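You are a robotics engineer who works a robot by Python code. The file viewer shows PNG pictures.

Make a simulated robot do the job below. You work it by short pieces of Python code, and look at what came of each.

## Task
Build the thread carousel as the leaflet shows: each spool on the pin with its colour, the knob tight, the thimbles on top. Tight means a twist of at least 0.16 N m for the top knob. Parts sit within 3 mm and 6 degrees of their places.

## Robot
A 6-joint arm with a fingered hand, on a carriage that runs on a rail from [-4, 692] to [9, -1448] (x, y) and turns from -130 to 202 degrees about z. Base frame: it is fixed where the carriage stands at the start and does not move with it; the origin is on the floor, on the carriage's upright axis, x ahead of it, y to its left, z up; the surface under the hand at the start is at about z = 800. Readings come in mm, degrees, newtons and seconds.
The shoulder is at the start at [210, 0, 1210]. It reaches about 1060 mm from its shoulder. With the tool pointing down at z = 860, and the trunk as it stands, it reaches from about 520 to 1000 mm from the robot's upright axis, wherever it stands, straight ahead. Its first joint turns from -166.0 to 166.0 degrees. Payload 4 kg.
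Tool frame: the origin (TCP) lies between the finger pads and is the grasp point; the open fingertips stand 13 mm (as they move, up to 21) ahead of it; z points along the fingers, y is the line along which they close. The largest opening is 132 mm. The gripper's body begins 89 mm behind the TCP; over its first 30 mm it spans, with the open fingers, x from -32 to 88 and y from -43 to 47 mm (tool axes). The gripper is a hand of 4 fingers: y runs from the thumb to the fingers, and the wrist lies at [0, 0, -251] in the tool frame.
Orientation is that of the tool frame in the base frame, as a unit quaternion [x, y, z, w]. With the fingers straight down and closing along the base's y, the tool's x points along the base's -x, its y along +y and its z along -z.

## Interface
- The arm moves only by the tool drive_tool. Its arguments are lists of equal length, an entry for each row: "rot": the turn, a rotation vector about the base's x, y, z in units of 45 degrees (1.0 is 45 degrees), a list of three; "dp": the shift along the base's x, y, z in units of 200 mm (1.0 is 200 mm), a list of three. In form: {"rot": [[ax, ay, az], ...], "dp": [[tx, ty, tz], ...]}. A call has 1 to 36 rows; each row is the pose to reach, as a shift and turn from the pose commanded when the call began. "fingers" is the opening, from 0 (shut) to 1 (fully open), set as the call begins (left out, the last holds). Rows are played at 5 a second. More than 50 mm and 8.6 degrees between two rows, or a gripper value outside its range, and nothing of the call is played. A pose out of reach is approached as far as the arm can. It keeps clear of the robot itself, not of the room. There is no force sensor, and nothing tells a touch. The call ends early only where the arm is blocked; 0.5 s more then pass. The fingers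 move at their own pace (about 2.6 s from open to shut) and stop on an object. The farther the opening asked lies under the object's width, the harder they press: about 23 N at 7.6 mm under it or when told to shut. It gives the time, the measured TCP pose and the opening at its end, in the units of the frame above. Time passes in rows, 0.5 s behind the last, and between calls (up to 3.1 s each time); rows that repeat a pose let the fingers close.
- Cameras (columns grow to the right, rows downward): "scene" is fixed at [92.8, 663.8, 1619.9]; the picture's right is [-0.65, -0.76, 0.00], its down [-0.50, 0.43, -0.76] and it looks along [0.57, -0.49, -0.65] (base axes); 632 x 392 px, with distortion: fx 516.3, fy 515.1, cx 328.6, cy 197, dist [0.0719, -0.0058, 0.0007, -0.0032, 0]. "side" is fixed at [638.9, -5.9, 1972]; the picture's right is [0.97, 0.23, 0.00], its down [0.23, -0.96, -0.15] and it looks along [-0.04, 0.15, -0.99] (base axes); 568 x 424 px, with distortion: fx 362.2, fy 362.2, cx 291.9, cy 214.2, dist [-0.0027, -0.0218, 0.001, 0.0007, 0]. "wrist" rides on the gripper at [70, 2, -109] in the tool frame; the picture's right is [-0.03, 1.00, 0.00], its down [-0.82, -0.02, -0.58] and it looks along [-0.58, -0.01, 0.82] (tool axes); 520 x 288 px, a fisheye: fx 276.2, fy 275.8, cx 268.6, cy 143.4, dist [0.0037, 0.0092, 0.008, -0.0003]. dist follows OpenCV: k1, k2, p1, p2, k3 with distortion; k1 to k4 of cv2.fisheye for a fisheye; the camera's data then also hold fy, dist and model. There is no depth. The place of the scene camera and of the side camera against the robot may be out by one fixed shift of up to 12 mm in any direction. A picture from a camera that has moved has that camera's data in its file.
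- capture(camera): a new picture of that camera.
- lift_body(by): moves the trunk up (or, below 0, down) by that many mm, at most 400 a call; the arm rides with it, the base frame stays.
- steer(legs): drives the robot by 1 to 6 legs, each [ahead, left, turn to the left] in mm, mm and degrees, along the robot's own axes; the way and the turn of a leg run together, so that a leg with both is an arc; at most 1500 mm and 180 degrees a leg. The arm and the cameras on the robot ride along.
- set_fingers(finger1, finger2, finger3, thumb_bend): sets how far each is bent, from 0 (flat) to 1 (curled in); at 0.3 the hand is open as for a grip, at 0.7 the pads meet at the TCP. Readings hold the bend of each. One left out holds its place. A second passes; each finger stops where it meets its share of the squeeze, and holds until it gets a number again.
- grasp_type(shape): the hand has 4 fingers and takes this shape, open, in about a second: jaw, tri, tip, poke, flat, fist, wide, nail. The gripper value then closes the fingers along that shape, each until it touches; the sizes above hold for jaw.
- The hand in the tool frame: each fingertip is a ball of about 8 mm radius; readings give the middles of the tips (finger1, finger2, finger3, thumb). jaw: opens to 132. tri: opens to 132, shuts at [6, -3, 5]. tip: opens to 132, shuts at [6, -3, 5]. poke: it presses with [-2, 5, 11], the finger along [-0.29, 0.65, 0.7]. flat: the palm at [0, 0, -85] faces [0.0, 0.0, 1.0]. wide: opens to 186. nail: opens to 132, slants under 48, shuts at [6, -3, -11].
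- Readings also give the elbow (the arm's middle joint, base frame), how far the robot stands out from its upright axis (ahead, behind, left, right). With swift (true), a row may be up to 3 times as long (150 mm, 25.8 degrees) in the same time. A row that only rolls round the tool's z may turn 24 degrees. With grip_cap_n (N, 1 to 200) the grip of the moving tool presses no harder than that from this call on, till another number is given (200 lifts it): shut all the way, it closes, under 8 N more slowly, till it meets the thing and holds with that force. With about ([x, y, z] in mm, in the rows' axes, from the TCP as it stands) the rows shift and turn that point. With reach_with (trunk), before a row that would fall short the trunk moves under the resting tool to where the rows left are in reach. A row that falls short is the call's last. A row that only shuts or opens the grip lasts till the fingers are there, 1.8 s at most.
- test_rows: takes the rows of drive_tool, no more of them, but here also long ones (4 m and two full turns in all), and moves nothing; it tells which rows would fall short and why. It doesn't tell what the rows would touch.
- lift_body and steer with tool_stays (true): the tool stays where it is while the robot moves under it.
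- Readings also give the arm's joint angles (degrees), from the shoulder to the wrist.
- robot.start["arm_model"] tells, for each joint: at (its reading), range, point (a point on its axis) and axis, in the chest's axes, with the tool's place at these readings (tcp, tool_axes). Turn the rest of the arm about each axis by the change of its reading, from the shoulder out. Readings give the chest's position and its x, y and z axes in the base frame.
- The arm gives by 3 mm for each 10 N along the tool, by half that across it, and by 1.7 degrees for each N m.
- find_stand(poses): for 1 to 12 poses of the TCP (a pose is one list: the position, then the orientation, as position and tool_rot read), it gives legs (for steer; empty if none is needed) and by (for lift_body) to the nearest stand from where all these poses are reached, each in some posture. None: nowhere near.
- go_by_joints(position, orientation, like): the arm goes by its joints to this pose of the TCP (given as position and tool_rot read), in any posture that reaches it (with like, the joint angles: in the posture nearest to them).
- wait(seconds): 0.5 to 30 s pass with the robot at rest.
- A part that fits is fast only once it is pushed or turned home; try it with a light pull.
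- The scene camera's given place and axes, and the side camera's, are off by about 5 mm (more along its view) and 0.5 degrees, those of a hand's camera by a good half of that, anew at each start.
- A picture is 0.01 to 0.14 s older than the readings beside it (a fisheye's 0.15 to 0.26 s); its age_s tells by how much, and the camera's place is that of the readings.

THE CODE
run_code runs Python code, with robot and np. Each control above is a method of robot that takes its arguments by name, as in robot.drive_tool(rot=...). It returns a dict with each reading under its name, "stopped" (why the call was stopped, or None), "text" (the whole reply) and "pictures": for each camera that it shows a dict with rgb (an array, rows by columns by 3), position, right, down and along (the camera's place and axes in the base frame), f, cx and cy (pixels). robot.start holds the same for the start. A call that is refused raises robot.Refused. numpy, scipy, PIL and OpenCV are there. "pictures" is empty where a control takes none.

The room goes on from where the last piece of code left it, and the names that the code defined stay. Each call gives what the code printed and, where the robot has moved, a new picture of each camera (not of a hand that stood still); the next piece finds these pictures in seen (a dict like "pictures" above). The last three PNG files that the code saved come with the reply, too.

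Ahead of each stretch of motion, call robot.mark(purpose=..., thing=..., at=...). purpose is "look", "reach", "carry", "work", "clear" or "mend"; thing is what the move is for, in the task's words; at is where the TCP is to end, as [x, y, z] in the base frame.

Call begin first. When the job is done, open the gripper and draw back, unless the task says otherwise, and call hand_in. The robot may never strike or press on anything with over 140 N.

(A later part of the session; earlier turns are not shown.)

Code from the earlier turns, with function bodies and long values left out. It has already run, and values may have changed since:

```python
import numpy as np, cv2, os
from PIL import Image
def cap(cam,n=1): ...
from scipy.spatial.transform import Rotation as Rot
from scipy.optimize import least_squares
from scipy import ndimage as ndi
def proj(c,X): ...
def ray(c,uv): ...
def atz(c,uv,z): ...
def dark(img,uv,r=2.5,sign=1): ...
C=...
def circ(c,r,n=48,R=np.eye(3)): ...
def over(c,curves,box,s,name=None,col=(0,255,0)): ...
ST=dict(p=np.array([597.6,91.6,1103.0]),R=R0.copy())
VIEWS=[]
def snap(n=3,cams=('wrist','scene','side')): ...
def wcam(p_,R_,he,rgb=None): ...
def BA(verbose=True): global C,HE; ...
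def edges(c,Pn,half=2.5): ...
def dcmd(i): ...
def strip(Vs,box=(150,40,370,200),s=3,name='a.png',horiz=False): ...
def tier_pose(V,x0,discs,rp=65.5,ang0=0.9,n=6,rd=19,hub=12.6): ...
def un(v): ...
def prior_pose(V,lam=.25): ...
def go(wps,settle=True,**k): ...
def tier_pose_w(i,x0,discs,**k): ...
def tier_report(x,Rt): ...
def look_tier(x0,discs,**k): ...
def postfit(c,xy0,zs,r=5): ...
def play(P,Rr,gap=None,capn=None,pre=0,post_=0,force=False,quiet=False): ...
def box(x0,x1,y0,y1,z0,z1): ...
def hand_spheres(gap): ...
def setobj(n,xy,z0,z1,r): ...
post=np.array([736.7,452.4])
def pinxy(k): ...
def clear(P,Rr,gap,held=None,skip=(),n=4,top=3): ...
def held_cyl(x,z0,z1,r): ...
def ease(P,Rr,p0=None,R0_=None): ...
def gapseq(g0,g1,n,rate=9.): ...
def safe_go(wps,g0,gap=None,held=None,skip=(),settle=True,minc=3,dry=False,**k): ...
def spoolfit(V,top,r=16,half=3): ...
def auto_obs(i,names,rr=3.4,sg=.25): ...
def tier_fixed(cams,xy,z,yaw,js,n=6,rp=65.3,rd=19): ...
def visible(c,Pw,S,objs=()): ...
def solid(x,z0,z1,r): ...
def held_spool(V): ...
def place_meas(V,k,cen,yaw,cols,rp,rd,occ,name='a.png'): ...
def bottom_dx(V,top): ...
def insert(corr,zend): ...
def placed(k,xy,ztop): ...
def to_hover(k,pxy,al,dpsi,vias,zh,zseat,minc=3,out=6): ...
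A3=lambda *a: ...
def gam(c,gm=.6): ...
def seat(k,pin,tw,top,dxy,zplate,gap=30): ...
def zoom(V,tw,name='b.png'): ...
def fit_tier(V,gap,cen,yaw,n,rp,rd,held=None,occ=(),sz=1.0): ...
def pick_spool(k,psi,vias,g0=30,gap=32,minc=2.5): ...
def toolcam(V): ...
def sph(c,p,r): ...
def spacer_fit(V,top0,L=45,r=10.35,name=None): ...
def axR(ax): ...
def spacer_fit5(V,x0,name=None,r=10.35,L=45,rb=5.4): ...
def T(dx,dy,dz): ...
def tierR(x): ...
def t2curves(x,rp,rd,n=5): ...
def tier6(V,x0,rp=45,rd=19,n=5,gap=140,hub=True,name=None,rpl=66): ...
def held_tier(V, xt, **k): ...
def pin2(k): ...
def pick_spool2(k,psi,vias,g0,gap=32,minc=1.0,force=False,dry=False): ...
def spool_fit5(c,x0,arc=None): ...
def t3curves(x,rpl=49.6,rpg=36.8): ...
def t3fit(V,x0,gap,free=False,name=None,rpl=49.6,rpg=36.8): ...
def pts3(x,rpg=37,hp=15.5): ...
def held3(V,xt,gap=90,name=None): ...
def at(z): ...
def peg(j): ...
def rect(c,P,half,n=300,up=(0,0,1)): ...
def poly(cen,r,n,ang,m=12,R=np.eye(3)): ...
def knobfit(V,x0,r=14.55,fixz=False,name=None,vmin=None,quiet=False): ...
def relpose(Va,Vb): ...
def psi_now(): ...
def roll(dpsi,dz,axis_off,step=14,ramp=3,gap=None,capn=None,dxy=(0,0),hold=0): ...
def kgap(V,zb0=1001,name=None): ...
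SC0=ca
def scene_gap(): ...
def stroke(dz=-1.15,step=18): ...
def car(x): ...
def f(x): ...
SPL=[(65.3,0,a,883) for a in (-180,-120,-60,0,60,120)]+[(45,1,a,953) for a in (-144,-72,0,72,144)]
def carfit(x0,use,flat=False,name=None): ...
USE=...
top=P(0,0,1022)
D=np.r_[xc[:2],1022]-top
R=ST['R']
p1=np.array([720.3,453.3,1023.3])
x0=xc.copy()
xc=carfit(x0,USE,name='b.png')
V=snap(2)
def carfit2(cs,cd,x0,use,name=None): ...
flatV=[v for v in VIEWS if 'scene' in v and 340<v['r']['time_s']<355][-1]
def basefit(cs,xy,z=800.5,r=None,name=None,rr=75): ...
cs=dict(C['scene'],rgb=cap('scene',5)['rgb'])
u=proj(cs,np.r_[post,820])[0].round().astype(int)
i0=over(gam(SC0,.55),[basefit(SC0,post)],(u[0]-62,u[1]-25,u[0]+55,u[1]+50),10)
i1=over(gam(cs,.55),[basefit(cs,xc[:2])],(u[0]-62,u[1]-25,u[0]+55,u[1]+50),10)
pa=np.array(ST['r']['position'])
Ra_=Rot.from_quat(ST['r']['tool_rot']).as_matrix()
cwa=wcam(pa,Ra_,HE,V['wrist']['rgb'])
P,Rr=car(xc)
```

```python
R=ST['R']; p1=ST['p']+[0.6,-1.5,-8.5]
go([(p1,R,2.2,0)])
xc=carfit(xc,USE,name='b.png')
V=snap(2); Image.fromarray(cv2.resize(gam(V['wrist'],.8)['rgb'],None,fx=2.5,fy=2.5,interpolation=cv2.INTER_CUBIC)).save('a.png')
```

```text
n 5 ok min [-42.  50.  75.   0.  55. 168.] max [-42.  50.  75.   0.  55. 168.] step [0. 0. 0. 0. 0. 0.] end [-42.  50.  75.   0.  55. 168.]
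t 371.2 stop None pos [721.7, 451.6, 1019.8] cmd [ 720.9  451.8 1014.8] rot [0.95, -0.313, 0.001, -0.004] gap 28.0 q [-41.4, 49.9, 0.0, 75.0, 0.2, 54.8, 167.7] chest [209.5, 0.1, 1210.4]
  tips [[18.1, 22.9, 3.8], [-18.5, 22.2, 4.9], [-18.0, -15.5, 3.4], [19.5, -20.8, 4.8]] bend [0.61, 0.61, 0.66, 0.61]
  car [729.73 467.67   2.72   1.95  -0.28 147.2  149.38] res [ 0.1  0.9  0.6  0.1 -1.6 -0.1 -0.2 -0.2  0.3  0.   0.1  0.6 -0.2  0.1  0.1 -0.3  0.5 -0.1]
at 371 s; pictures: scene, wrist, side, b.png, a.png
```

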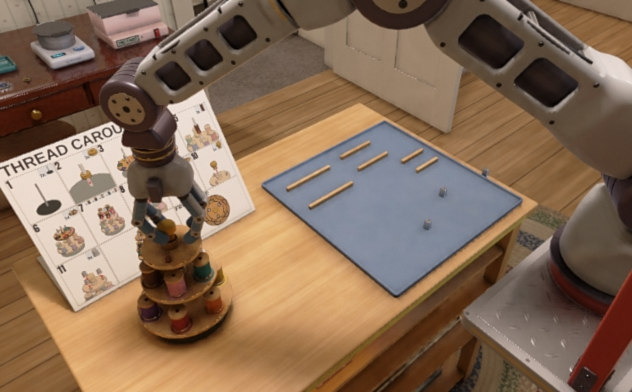

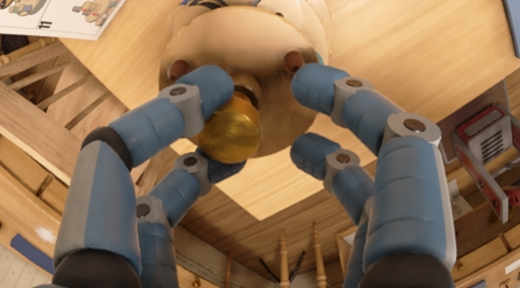

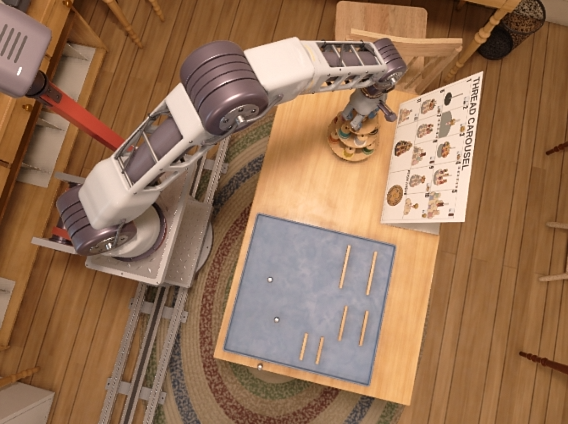

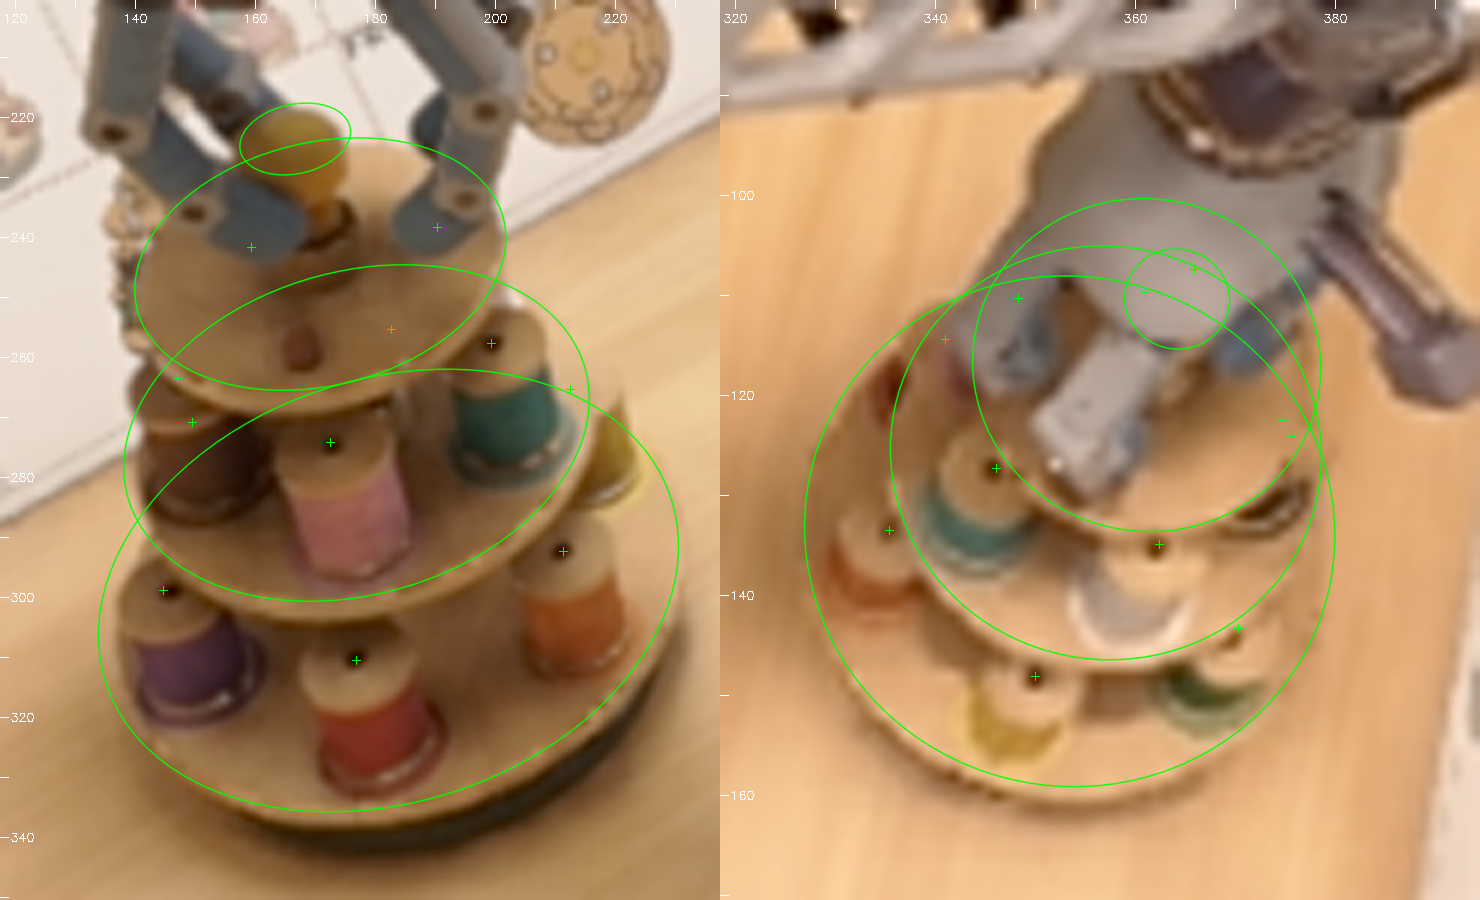

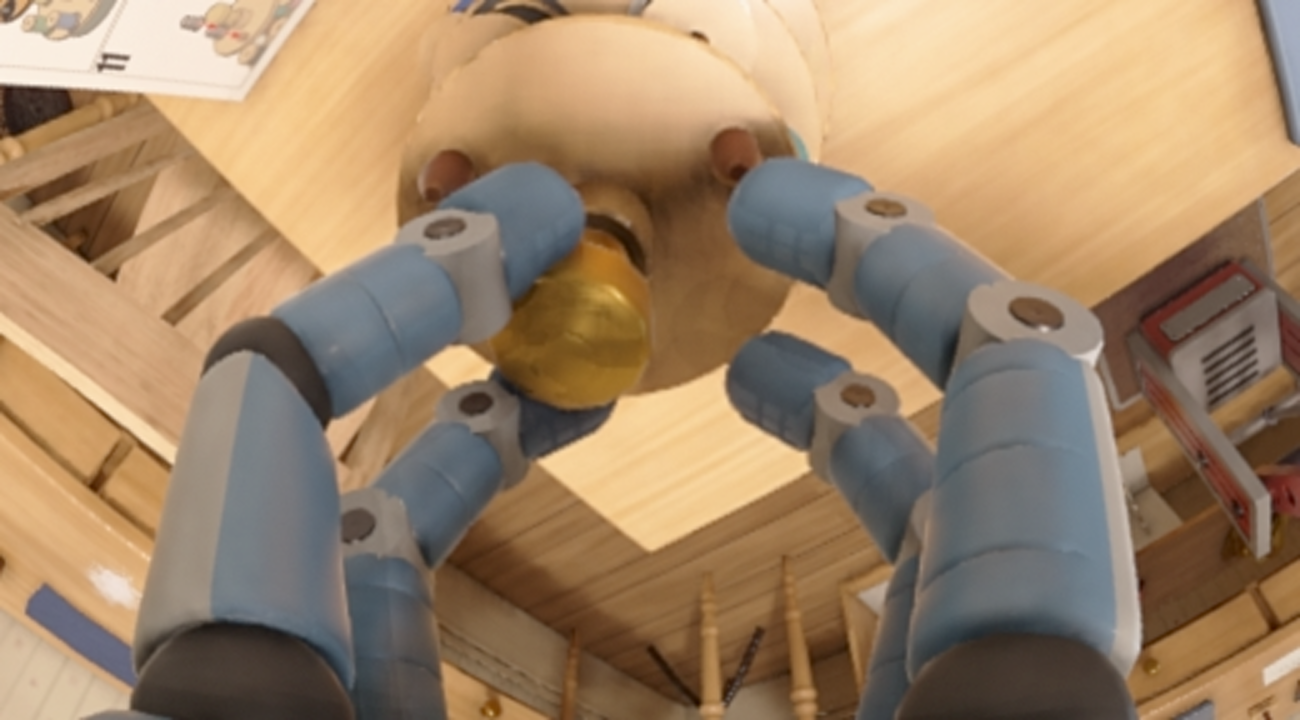

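```python
play([ST['p']]*3,[R]*3,gap=54,quiet=True)
xc=carfit(xc,USE,name='b.png')
V=snap(2); Image.fromarray(cv2.resize(gam(V['wrist'],.8)['rgb'],None,fx=2.5,fy=2.5,interpolation=cv2.INTER_CUBIC)).save('a.png')
```

```text
t 372.6 stop None pos [720.8, 452.4, 1016.7] cmd [ 720.9  451.8 1014.8] rot [0.951, -0.309, 0.0, -0.001] gap 53.8 q [-41.4, 50.3, 0.0, 74.9, 0.2, 54.9, 167.3] chest [209.6, 0.1, 1210.4]
  tips [[18.3, 35.4, 5.7], [-17.9, 34.8, 4.5], [-18.4, -34.9, 5.2], [18.3, -34.6, 4.8]] bend [0.54, 0.54, 0.54, 0.54]
  car [729.85 468.22   3.2    2.22  -0.51 147.42 148.87] res [ 0.1  0.9  0.6  0.1 -1.6 -0.2 -0.2 -0.2  0.3  0.1  0.1  0.6 -0.2  0.   0.3 -0.1  0.2 -0.2]
at 373 s; pictures: scene, wrist, side, b.png, a.png
```

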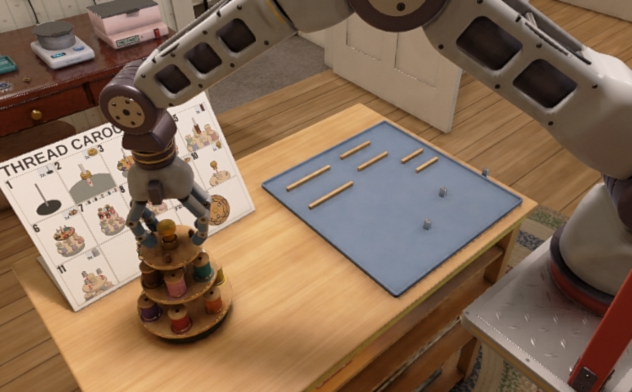

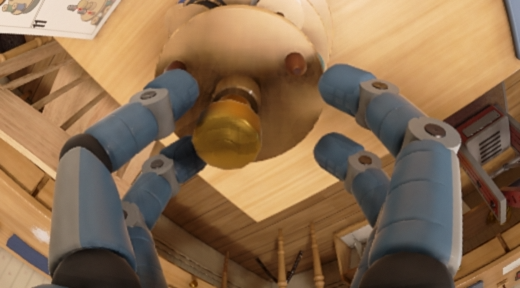

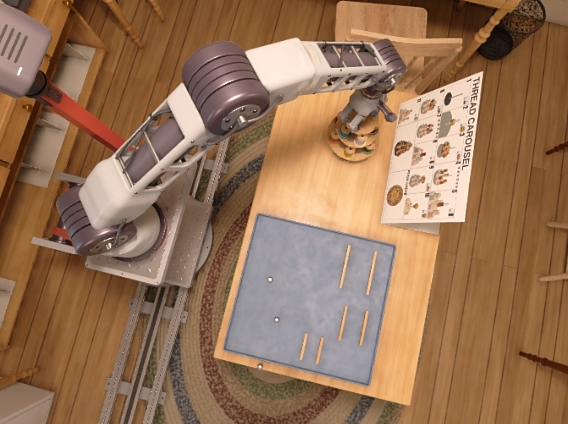

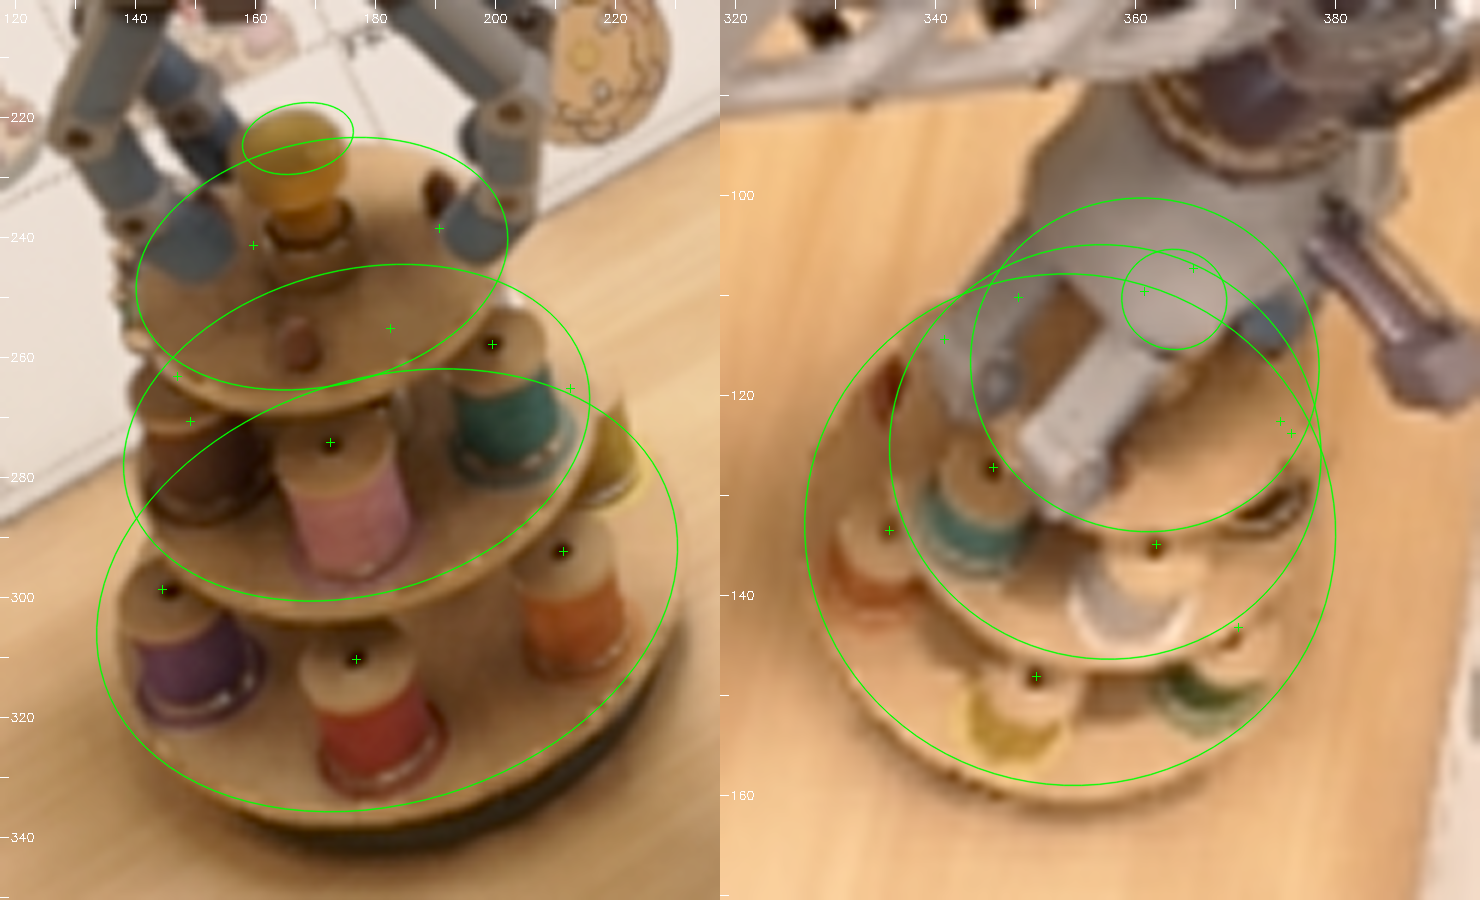

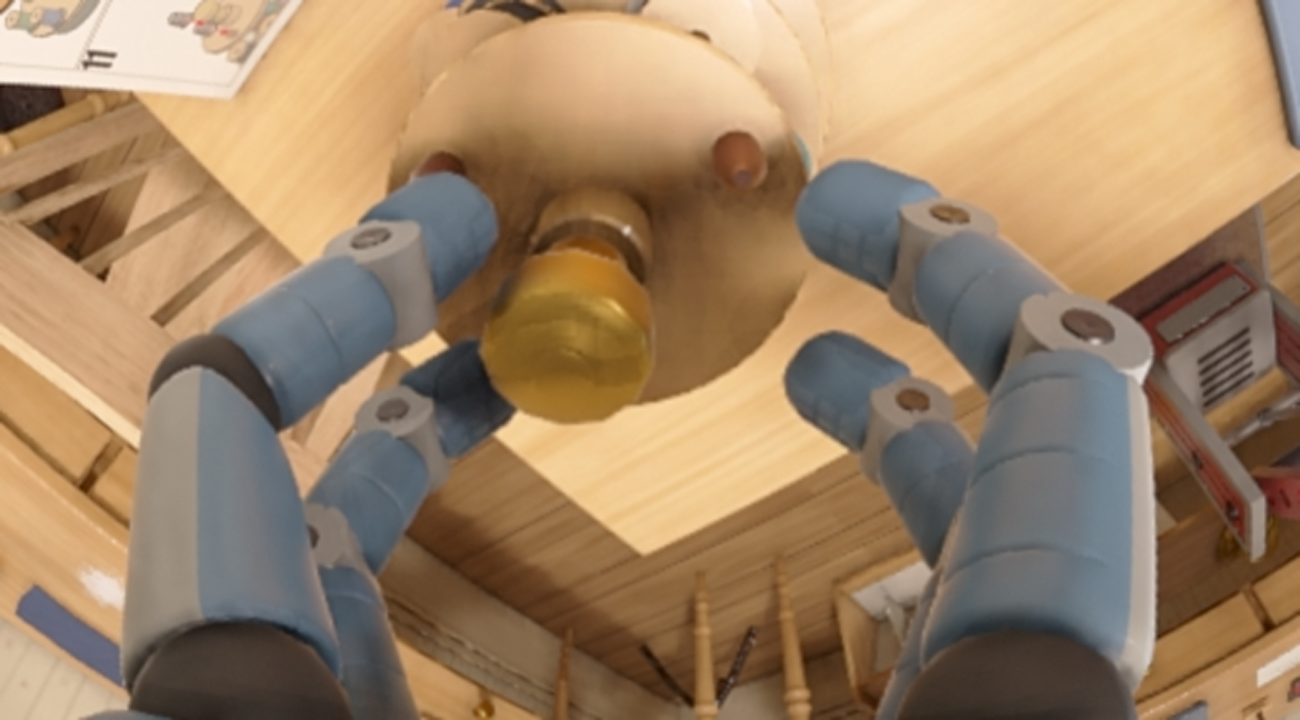

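```python
Vfree=V
def campose(Va,Vb,mask=None,verbose=True):
    """rigid motion of the wrist camera from picture a to b (deg, mm; base axes), from table and floor features"""
    ca=wcam(*Va['cmd'],HE); cb=wcam(*Vb['cmd'],HE)
    prep=lambda V:(lambda g:np.clip(128+(g-ndi.gaussian_filter(g,6))*3,0,255).astype(np.uint8))(V['wrist']['rgb'].astype(float).mean(2))
    ga,gb=prep(Va),prep(Vb); m=np.full(ga.shape,255,np.uint8)
    for V in (Va,Vb):
        for gp in (-4,V['r']['finger_gap']):
            S=hand_spheres(gp)[:72]; ct=toolcam(V); uv=proj(ct,S[:,:3]); d=np.linalg.norm(S[:,:3]-ct['position'],axis=1)
            for (x,y),dd,rr in zip(uv,d,S[:,3]): cv2.circle(m,(int(x),int(y)),int(276*(rr+3)/dd*1.15+9),0,-1)
    cv2.circle(m,(250,70),112,0,-1)
    p=cv2.goodFeaturesToTrack(ga,400,.02,6,mask=m).reshape(-1,2)
    Pt=atz(ca,p,800.5); on=(Pt[:,0]>470)&(Pt[:,0]<1020)&(Pt[:,1]>-320)&(Pt[:,1]<690)
    v=ray(ca,p); t=np.where(on,np.linalg.norm(Pt-ca['position'],axis=1),np.clip(900/np.maximum(-v[:,2],.3),600,2000)); Pw=ca['position']+v*t[:,None]
    q0=proj(cb,Pw).astype(np.float32); q,st,er=cv2.calcOpticalFlowPyrLK(ga,gb,p.astype(np.float32),q0.copy(),winSize=(15,15),maxLevel=1,flags=cv2.OPTFLOW_USE_INITIAL_FLOW); ok=st[:,0]>0
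    f=lambda y:np.r_[(proj(wcam(Vb['cmd'][0]+y[3:],Rot.from_rotvec(np.radians(y[:3])).as_matrix()@Vb['cmd'][1],HE),Pw[ok])-q[ok]).ravel(),y[3:]*.02]
    s=least_squares(f,np.zeros(6),loss='cauchy',f_scale=.15)
    if verbose: print('  t',Va['r']['time_s'],'->',Vb['r']['time_s'],'rot',s.x[:3].round(3),'shift',s.x[3:].round(2),'n',ok.sum(),'res',np.median(np.abs(s.fun)).round(2))
    return s.x
kv=[v for v in VIEWS if v['r']['time_s']>314 and 'wrist' in v and abs(v['cmd'][1][0,0]-ST['R'][0,0])<.01]
print([v['r']['time_s'] for v in kv])
for a,b in zip(kv[:-1],kv[1:]):
    if b['r']['time_s']!=a['r']['time_s']: campose(a,b)
```

```text
[315.5, 316.9, 328.0, 329.2, 340.1, 341.3, 352.1, 353.3, 364.6, 366.0, 366.0, 366.0, 367.7, 370.0, 371.2, 372.6]
  t 315.5 -> 316.9 rot [ 0.33  0.35 -1.32] shift [-0.86 -0.1  -1.64] n 198 res 0.16
  t 316.9 -> 328.0 rot [-0.32 -0.14  0.1 ] shift [0.14 0.23 0.22] n 165 res 0.09
  t 328.0 -> 329.2 rot [ 0.2   0.05 -0.13] shift [ 0.97 -0.44  1.16] n 185 res 0.12
  t 329.2 -> 340.1 rot [-0.33  0.1   1.95] shift [-1.18  0.55 -2.01] n 167 res 0.3
  t 340.1 -> 341.3 rot [ 0.1  -0.05 -2.04] shift [1.14 0.45 2.26] n 155 res 0.23
  t 341.3 -> 352.1 rot [-0.23 -0.1   0.13] shift [-0.92 -0.59 -1.87] n 190 res 0.14
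  t 352.1 -> 353.3 rot [ 0.39 -0.37 -0.07] shift [0.65 0.73 0.33] n 183 res 0.08
  t 353.3 -> 364.6 rot [0.15 0.17 1.55] shift [-0.95 -0.91  6.97] n 158 res 0.27
  t 364.6 -> 366.0 rot [ 0.75 -0.35 -1.53] shift [-0.17  0.99 -1.51] n 192 res 0.52
  t 366.0 -> 367.7 rot [0.09 0.02 0.08] shift [-0.15  0.23  0.67] n 170 res 0.07
  t 367.7 -> 370.0 rot [-0.56  0.54 -0.36] shift [  5.87   2.28 -11.28] n 189 res 0.48
  t 370.0 -> 371.2 rot [ 0.29 -0.28  0.01] shift [0.59 2.69 4.64] n 210 res 0.18
  t 371.2 -> 372.6 rot [-0.27  0.39  0.43] shift [-0.49  1.62 -7.25] n 181 res 0.25
at 373 s; pictures: none, as the robot has not moved
```

```python
import inspect
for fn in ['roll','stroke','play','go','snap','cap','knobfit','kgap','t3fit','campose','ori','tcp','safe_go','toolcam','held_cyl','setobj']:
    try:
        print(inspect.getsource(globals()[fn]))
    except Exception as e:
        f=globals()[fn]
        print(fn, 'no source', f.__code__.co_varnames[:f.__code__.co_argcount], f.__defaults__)
print(ST)
```

```text
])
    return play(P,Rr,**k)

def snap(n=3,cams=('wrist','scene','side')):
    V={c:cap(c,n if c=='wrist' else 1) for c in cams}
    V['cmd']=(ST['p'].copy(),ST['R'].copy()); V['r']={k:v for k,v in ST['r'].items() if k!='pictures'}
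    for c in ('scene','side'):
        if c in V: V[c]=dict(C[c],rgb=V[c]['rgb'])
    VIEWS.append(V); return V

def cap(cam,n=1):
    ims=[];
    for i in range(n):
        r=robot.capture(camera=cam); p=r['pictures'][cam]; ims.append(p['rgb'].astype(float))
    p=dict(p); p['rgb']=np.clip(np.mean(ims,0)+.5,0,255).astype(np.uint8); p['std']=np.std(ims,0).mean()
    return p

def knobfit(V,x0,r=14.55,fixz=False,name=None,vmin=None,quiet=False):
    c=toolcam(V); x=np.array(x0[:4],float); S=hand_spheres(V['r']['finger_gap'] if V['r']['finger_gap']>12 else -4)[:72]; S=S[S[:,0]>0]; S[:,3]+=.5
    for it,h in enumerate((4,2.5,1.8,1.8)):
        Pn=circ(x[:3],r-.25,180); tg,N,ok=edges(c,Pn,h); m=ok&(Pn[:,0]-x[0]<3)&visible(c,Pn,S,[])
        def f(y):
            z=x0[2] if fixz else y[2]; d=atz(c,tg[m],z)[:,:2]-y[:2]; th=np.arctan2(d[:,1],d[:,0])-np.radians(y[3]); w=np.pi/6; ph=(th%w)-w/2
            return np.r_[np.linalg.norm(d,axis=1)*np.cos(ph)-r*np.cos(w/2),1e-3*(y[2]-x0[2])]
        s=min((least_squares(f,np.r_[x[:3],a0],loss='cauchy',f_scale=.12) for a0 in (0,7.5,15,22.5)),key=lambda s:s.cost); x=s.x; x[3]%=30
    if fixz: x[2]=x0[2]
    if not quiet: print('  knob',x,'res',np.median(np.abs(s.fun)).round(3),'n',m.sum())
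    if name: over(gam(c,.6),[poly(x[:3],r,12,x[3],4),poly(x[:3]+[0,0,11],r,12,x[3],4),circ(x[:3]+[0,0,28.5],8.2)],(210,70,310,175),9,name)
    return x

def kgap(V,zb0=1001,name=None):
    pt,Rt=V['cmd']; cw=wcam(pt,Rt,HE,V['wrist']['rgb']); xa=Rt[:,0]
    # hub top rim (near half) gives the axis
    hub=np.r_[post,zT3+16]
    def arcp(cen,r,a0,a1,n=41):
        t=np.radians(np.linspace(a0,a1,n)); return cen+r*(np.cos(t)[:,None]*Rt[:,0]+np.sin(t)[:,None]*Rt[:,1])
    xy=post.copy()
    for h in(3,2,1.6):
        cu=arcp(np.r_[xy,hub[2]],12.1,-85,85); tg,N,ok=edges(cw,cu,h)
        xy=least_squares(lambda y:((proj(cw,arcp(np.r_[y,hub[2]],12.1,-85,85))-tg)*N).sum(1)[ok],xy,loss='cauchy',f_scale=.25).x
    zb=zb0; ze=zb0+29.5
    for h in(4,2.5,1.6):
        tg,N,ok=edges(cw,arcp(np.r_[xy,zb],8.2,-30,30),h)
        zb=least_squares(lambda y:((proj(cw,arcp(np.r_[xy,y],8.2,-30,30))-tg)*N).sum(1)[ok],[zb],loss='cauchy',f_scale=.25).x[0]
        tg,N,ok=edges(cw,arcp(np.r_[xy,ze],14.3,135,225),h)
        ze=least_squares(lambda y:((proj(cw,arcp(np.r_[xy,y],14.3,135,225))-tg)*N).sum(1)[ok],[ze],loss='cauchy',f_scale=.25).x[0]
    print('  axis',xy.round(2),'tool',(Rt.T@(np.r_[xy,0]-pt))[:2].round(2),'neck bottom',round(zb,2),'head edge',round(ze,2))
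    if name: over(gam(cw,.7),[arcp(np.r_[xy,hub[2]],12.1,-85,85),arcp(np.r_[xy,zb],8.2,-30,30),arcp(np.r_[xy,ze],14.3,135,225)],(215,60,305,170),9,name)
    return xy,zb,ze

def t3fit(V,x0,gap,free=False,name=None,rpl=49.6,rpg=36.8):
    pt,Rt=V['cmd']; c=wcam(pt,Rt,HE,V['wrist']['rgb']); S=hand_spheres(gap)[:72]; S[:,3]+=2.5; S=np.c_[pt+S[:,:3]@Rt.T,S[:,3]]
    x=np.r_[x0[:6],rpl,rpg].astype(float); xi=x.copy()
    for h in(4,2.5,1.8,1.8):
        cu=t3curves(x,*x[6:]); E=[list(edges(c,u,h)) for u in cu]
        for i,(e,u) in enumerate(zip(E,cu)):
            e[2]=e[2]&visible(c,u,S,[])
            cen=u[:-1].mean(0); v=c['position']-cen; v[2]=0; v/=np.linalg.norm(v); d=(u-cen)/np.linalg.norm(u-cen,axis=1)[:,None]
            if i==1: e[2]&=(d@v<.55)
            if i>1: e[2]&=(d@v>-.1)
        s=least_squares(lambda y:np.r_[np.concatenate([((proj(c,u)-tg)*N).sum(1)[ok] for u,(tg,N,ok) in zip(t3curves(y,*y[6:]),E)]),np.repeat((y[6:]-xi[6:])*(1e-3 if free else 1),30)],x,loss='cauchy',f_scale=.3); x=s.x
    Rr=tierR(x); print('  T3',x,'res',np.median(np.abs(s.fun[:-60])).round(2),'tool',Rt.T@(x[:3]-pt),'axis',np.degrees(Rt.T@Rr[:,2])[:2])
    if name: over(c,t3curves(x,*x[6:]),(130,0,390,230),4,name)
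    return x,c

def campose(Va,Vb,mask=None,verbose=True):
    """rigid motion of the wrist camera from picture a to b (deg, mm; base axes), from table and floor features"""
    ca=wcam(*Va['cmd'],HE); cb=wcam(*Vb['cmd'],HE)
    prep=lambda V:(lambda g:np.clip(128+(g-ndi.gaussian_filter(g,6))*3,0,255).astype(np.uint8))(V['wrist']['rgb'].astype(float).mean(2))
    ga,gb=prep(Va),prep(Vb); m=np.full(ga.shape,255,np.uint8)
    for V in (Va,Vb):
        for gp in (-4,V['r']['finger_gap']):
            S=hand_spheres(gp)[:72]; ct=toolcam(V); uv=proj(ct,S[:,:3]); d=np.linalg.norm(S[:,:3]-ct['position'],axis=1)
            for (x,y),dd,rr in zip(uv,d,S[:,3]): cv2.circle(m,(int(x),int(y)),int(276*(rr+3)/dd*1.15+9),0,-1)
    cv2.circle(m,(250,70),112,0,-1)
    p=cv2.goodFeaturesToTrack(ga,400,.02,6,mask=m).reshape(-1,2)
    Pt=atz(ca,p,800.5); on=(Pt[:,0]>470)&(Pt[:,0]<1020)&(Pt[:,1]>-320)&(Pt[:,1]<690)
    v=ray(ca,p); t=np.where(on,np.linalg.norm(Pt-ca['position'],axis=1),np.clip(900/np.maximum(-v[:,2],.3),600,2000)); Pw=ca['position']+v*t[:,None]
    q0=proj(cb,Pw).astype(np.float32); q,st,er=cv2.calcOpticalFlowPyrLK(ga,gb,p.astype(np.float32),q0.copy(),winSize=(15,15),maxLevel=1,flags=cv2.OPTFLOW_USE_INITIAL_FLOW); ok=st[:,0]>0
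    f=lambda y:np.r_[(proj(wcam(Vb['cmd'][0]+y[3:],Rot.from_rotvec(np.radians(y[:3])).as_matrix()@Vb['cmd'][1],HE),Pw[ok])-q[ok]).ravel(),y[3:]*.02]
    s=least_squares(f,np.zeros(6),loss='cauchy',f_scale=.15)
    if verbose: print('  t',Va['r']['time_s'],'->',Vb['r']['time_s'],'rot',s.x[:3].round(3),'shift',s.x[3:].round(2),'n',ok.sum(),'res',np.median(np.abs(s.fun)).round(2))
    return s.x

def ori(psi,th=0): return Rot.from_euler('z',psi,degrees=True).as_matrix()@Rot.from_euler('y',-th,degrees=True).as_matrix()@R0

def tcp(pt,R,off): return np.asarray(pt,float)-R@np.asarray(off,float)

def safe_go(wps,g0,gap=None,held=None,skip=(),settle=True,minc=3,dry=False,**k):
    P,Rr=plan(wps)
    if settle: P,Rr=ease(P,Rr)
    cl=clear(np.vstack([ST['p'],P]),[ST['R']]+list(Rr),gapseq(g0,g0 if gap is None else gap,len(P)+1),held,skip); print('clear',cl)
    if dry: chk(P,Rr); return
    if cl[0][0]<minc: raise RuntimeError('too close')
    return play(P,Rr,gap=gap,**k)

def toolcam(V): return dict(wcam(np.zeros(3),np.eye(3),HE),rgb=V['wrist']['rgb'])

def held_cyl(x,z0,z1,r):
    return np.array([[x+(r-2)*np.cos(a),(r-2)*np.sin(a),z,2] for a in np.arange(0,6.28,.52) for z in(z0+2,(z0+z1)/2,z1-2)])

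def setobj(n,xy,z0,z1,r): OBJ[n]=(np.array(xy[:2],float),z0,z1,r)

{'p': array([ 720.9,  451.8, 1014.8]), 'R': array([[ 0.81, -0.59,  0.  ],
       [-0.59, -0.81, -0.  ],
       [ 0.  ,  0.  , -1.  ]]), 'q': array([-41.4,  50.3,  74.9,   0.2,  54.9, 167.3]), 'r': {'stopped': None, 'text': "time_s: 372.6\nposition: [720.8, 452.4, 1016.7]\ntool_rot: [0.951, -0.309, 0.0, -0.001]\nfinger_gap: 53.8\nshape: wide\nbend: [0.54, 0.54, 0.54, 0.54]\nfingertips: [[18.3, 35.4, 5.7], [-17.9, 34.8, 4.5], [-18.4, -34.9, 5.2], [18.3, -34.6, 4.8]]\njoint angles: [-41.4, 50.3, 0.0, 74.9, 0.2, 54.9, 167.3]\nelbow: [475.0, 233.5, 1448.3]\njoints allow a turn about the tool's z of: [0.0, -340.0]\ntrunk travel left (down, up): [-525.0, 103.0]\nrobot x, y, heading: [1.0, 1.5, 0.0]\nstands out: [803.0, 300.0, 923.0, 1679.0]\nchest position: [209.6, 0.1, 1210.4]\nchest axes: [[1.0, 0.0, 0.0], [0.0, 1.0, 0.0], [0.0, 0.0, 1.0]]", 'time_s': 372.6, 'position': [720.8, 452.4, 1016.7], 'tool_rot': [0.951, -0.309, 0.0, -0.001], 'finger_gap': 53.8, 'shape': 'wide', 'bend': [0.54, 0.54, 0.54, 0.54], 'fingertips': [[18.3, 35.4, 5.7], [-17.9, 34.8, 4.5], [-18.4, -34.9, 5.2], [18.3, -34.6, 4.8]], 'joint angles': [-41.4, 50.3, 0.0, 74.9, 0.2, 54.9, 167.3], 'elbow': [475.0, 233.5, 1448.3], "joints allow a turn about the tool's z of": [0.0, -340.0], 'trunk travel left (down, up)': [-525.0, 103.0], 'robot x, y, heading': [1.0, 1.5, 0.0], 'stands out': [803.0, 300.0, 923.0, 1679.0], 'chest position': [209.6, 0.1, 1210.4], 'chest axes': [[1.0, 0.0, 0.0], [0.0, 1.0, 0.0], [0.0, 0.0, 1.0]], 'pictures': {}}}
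at 373 s; pictures: none, as the robot has not moved
```

```python
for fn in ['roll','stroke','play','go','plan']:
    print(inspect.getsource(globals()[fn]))
V=snap(4)
from PIL import Image
Image.fromarray(V['wrist']['rgb']).resize((1560,864),Image.LANCZOS).save('w.png')
Image.fromarray(V['scene']['rgb']).resize((1580,980),Image.LANCZOS).save('s.png')
Image.fromarray(V['side']['rgb']).resize((1420,1060),Image.LANCZOS).save('d.png')
```

```text
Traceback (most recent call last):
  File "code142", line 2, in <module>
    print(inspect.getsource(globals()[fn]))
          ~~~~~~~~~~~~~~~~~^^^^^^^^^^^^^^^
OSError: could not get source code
at 373 s; pictures: none, as the robot has not moved
```

```python
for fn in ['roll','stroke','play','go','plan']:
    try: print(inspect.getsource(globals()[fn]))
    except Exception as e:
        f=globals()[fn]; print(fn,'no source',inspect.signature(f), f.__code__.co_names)
V=snap(4)
from PIL import Image
Image.fromarray(V['wrist']['rgb']).resize((1560,864),Image.LANCZOS).save('w.png')
Image.fromarray(V['scene']['rgb']).resize((1580,980),Image.LANCZOS).save('s.png')
Image.fromarray(V['side']['rgb']).resize((1420,1060),Image.LANCZOS).save('d.png')
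```

```text
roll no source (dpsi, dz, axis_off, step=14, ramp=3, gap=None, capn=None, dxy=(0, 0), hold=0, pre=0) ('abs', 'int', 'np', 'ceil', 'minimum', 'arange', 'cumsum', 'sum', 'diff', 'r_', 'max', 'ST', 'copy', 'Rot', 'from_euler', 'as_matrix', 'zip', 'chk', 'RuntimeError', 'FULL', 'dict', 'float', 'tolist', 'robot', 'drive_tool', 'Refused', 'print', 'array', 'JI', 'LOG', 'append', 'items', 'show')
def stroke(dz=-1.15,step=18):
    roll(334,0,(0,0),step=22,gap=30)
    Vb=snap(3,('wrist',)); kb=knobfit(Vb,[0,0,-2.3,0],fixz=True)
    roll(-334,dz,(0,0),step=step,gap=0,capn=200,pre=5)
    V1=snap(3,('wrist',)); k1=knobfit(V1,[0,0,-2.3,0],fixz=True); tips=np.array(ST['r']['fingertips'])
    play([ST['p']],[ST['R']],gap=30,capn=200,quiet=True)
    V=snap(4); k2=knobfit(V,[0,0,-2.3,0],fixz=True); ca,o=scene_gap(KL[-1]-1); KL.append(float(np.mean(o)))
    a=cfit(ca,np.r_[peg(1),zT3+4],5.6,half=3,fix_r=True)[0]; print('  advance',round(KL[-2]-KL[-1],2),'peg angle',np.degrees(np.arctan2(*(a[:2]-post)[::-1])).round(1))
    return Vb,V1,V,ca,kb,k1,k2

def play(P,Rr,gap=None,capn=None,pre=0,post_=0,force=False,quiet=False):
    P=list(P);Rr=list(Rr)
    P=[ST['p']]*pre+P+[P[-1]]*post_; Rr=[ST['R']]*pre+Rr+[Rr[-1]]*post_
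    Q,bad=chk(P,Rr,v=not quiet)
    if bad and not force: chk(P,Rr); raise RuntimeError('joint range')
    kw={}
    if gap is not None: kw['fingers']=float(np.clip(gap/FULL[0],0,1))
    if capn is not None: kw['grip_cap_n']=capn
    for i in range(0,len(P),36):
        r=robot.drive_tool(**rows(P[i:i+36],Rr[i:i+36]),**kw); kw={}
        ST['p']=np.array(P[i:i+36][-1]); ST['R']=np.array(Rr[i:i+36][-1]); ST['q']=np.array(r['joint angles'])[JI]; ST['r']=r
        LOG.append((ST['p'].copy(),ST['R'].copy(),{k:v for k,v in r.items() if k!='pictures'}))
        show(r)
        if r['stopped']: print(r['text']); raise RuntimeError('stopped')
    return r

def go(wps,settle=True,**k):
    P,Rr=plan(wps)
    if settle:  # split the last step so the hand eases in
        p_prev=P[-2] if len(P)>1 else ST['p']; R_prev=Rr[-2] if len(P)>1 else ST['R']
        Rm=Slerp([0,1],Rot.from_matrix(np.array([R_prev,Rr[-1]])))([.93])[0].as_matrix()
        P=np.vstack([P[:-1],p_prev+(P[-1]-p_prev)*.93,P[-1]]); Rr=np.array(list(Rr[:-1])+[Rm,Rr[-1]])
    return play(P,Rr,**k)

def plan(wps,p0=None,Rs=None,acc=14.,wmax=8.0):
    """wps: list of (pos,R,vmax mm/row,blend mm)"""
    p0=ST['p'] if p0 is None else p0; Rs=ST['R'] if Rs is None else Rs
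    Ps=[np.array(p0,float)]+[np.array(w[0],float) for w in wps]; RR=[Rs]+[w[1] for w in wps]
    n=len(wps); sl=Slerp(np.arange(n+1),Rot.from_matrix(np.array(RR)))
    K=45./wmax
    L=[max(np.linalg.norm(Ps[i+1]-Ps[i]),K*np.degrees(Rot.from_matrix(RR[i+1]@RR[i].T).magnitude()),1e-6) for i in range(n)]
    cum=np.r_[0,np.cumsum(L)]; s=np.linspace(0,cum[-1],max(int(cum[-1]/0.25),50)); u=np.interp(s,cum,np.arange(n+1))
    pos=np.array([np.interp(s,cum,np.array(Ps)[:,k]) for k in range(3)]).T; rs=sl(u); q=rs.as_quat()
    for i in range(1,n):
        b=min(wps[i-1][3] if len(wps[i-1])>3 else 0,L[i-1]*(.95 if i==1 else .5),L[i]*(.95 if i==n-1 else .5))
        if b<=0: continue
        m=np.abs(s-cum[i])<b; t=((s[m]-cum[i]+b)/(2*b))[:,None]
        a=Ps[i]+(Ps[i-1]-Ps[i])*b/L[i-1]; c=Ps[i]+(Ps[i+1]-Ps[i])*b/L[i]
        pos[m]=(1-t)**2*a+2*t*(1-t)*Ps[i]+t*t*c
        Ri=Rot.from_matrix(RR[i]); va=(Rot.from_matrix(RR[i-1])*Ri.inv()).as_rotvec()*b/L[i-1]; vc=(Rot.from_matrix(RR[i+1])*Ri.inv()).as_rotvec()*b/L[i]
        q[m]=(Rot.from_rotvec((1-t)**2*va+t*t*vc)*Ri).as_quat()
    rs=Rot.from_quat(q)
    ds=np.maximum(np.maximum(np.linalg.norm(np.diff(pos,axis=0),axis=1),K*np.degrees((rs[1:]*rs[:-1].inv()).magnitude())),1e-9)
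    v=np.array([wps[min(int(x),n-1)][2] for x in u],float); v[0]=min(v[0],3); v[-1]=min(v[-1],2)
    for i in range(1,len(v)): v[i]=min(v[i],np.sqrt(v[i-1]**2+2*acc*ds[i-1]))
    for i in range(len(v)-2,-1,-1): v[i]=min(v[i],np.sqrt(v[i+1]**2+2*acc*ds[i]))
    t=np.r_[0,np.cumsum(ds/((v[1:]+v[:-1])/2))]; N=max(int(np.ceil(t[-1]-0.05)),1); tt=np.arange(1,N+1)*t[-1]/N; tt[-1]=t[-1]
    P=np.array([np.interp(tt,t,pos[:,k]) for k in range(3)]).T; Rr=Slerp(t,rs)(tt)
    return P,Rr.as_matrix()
at 373 s; pictures: w.png, s.png, d.png
```

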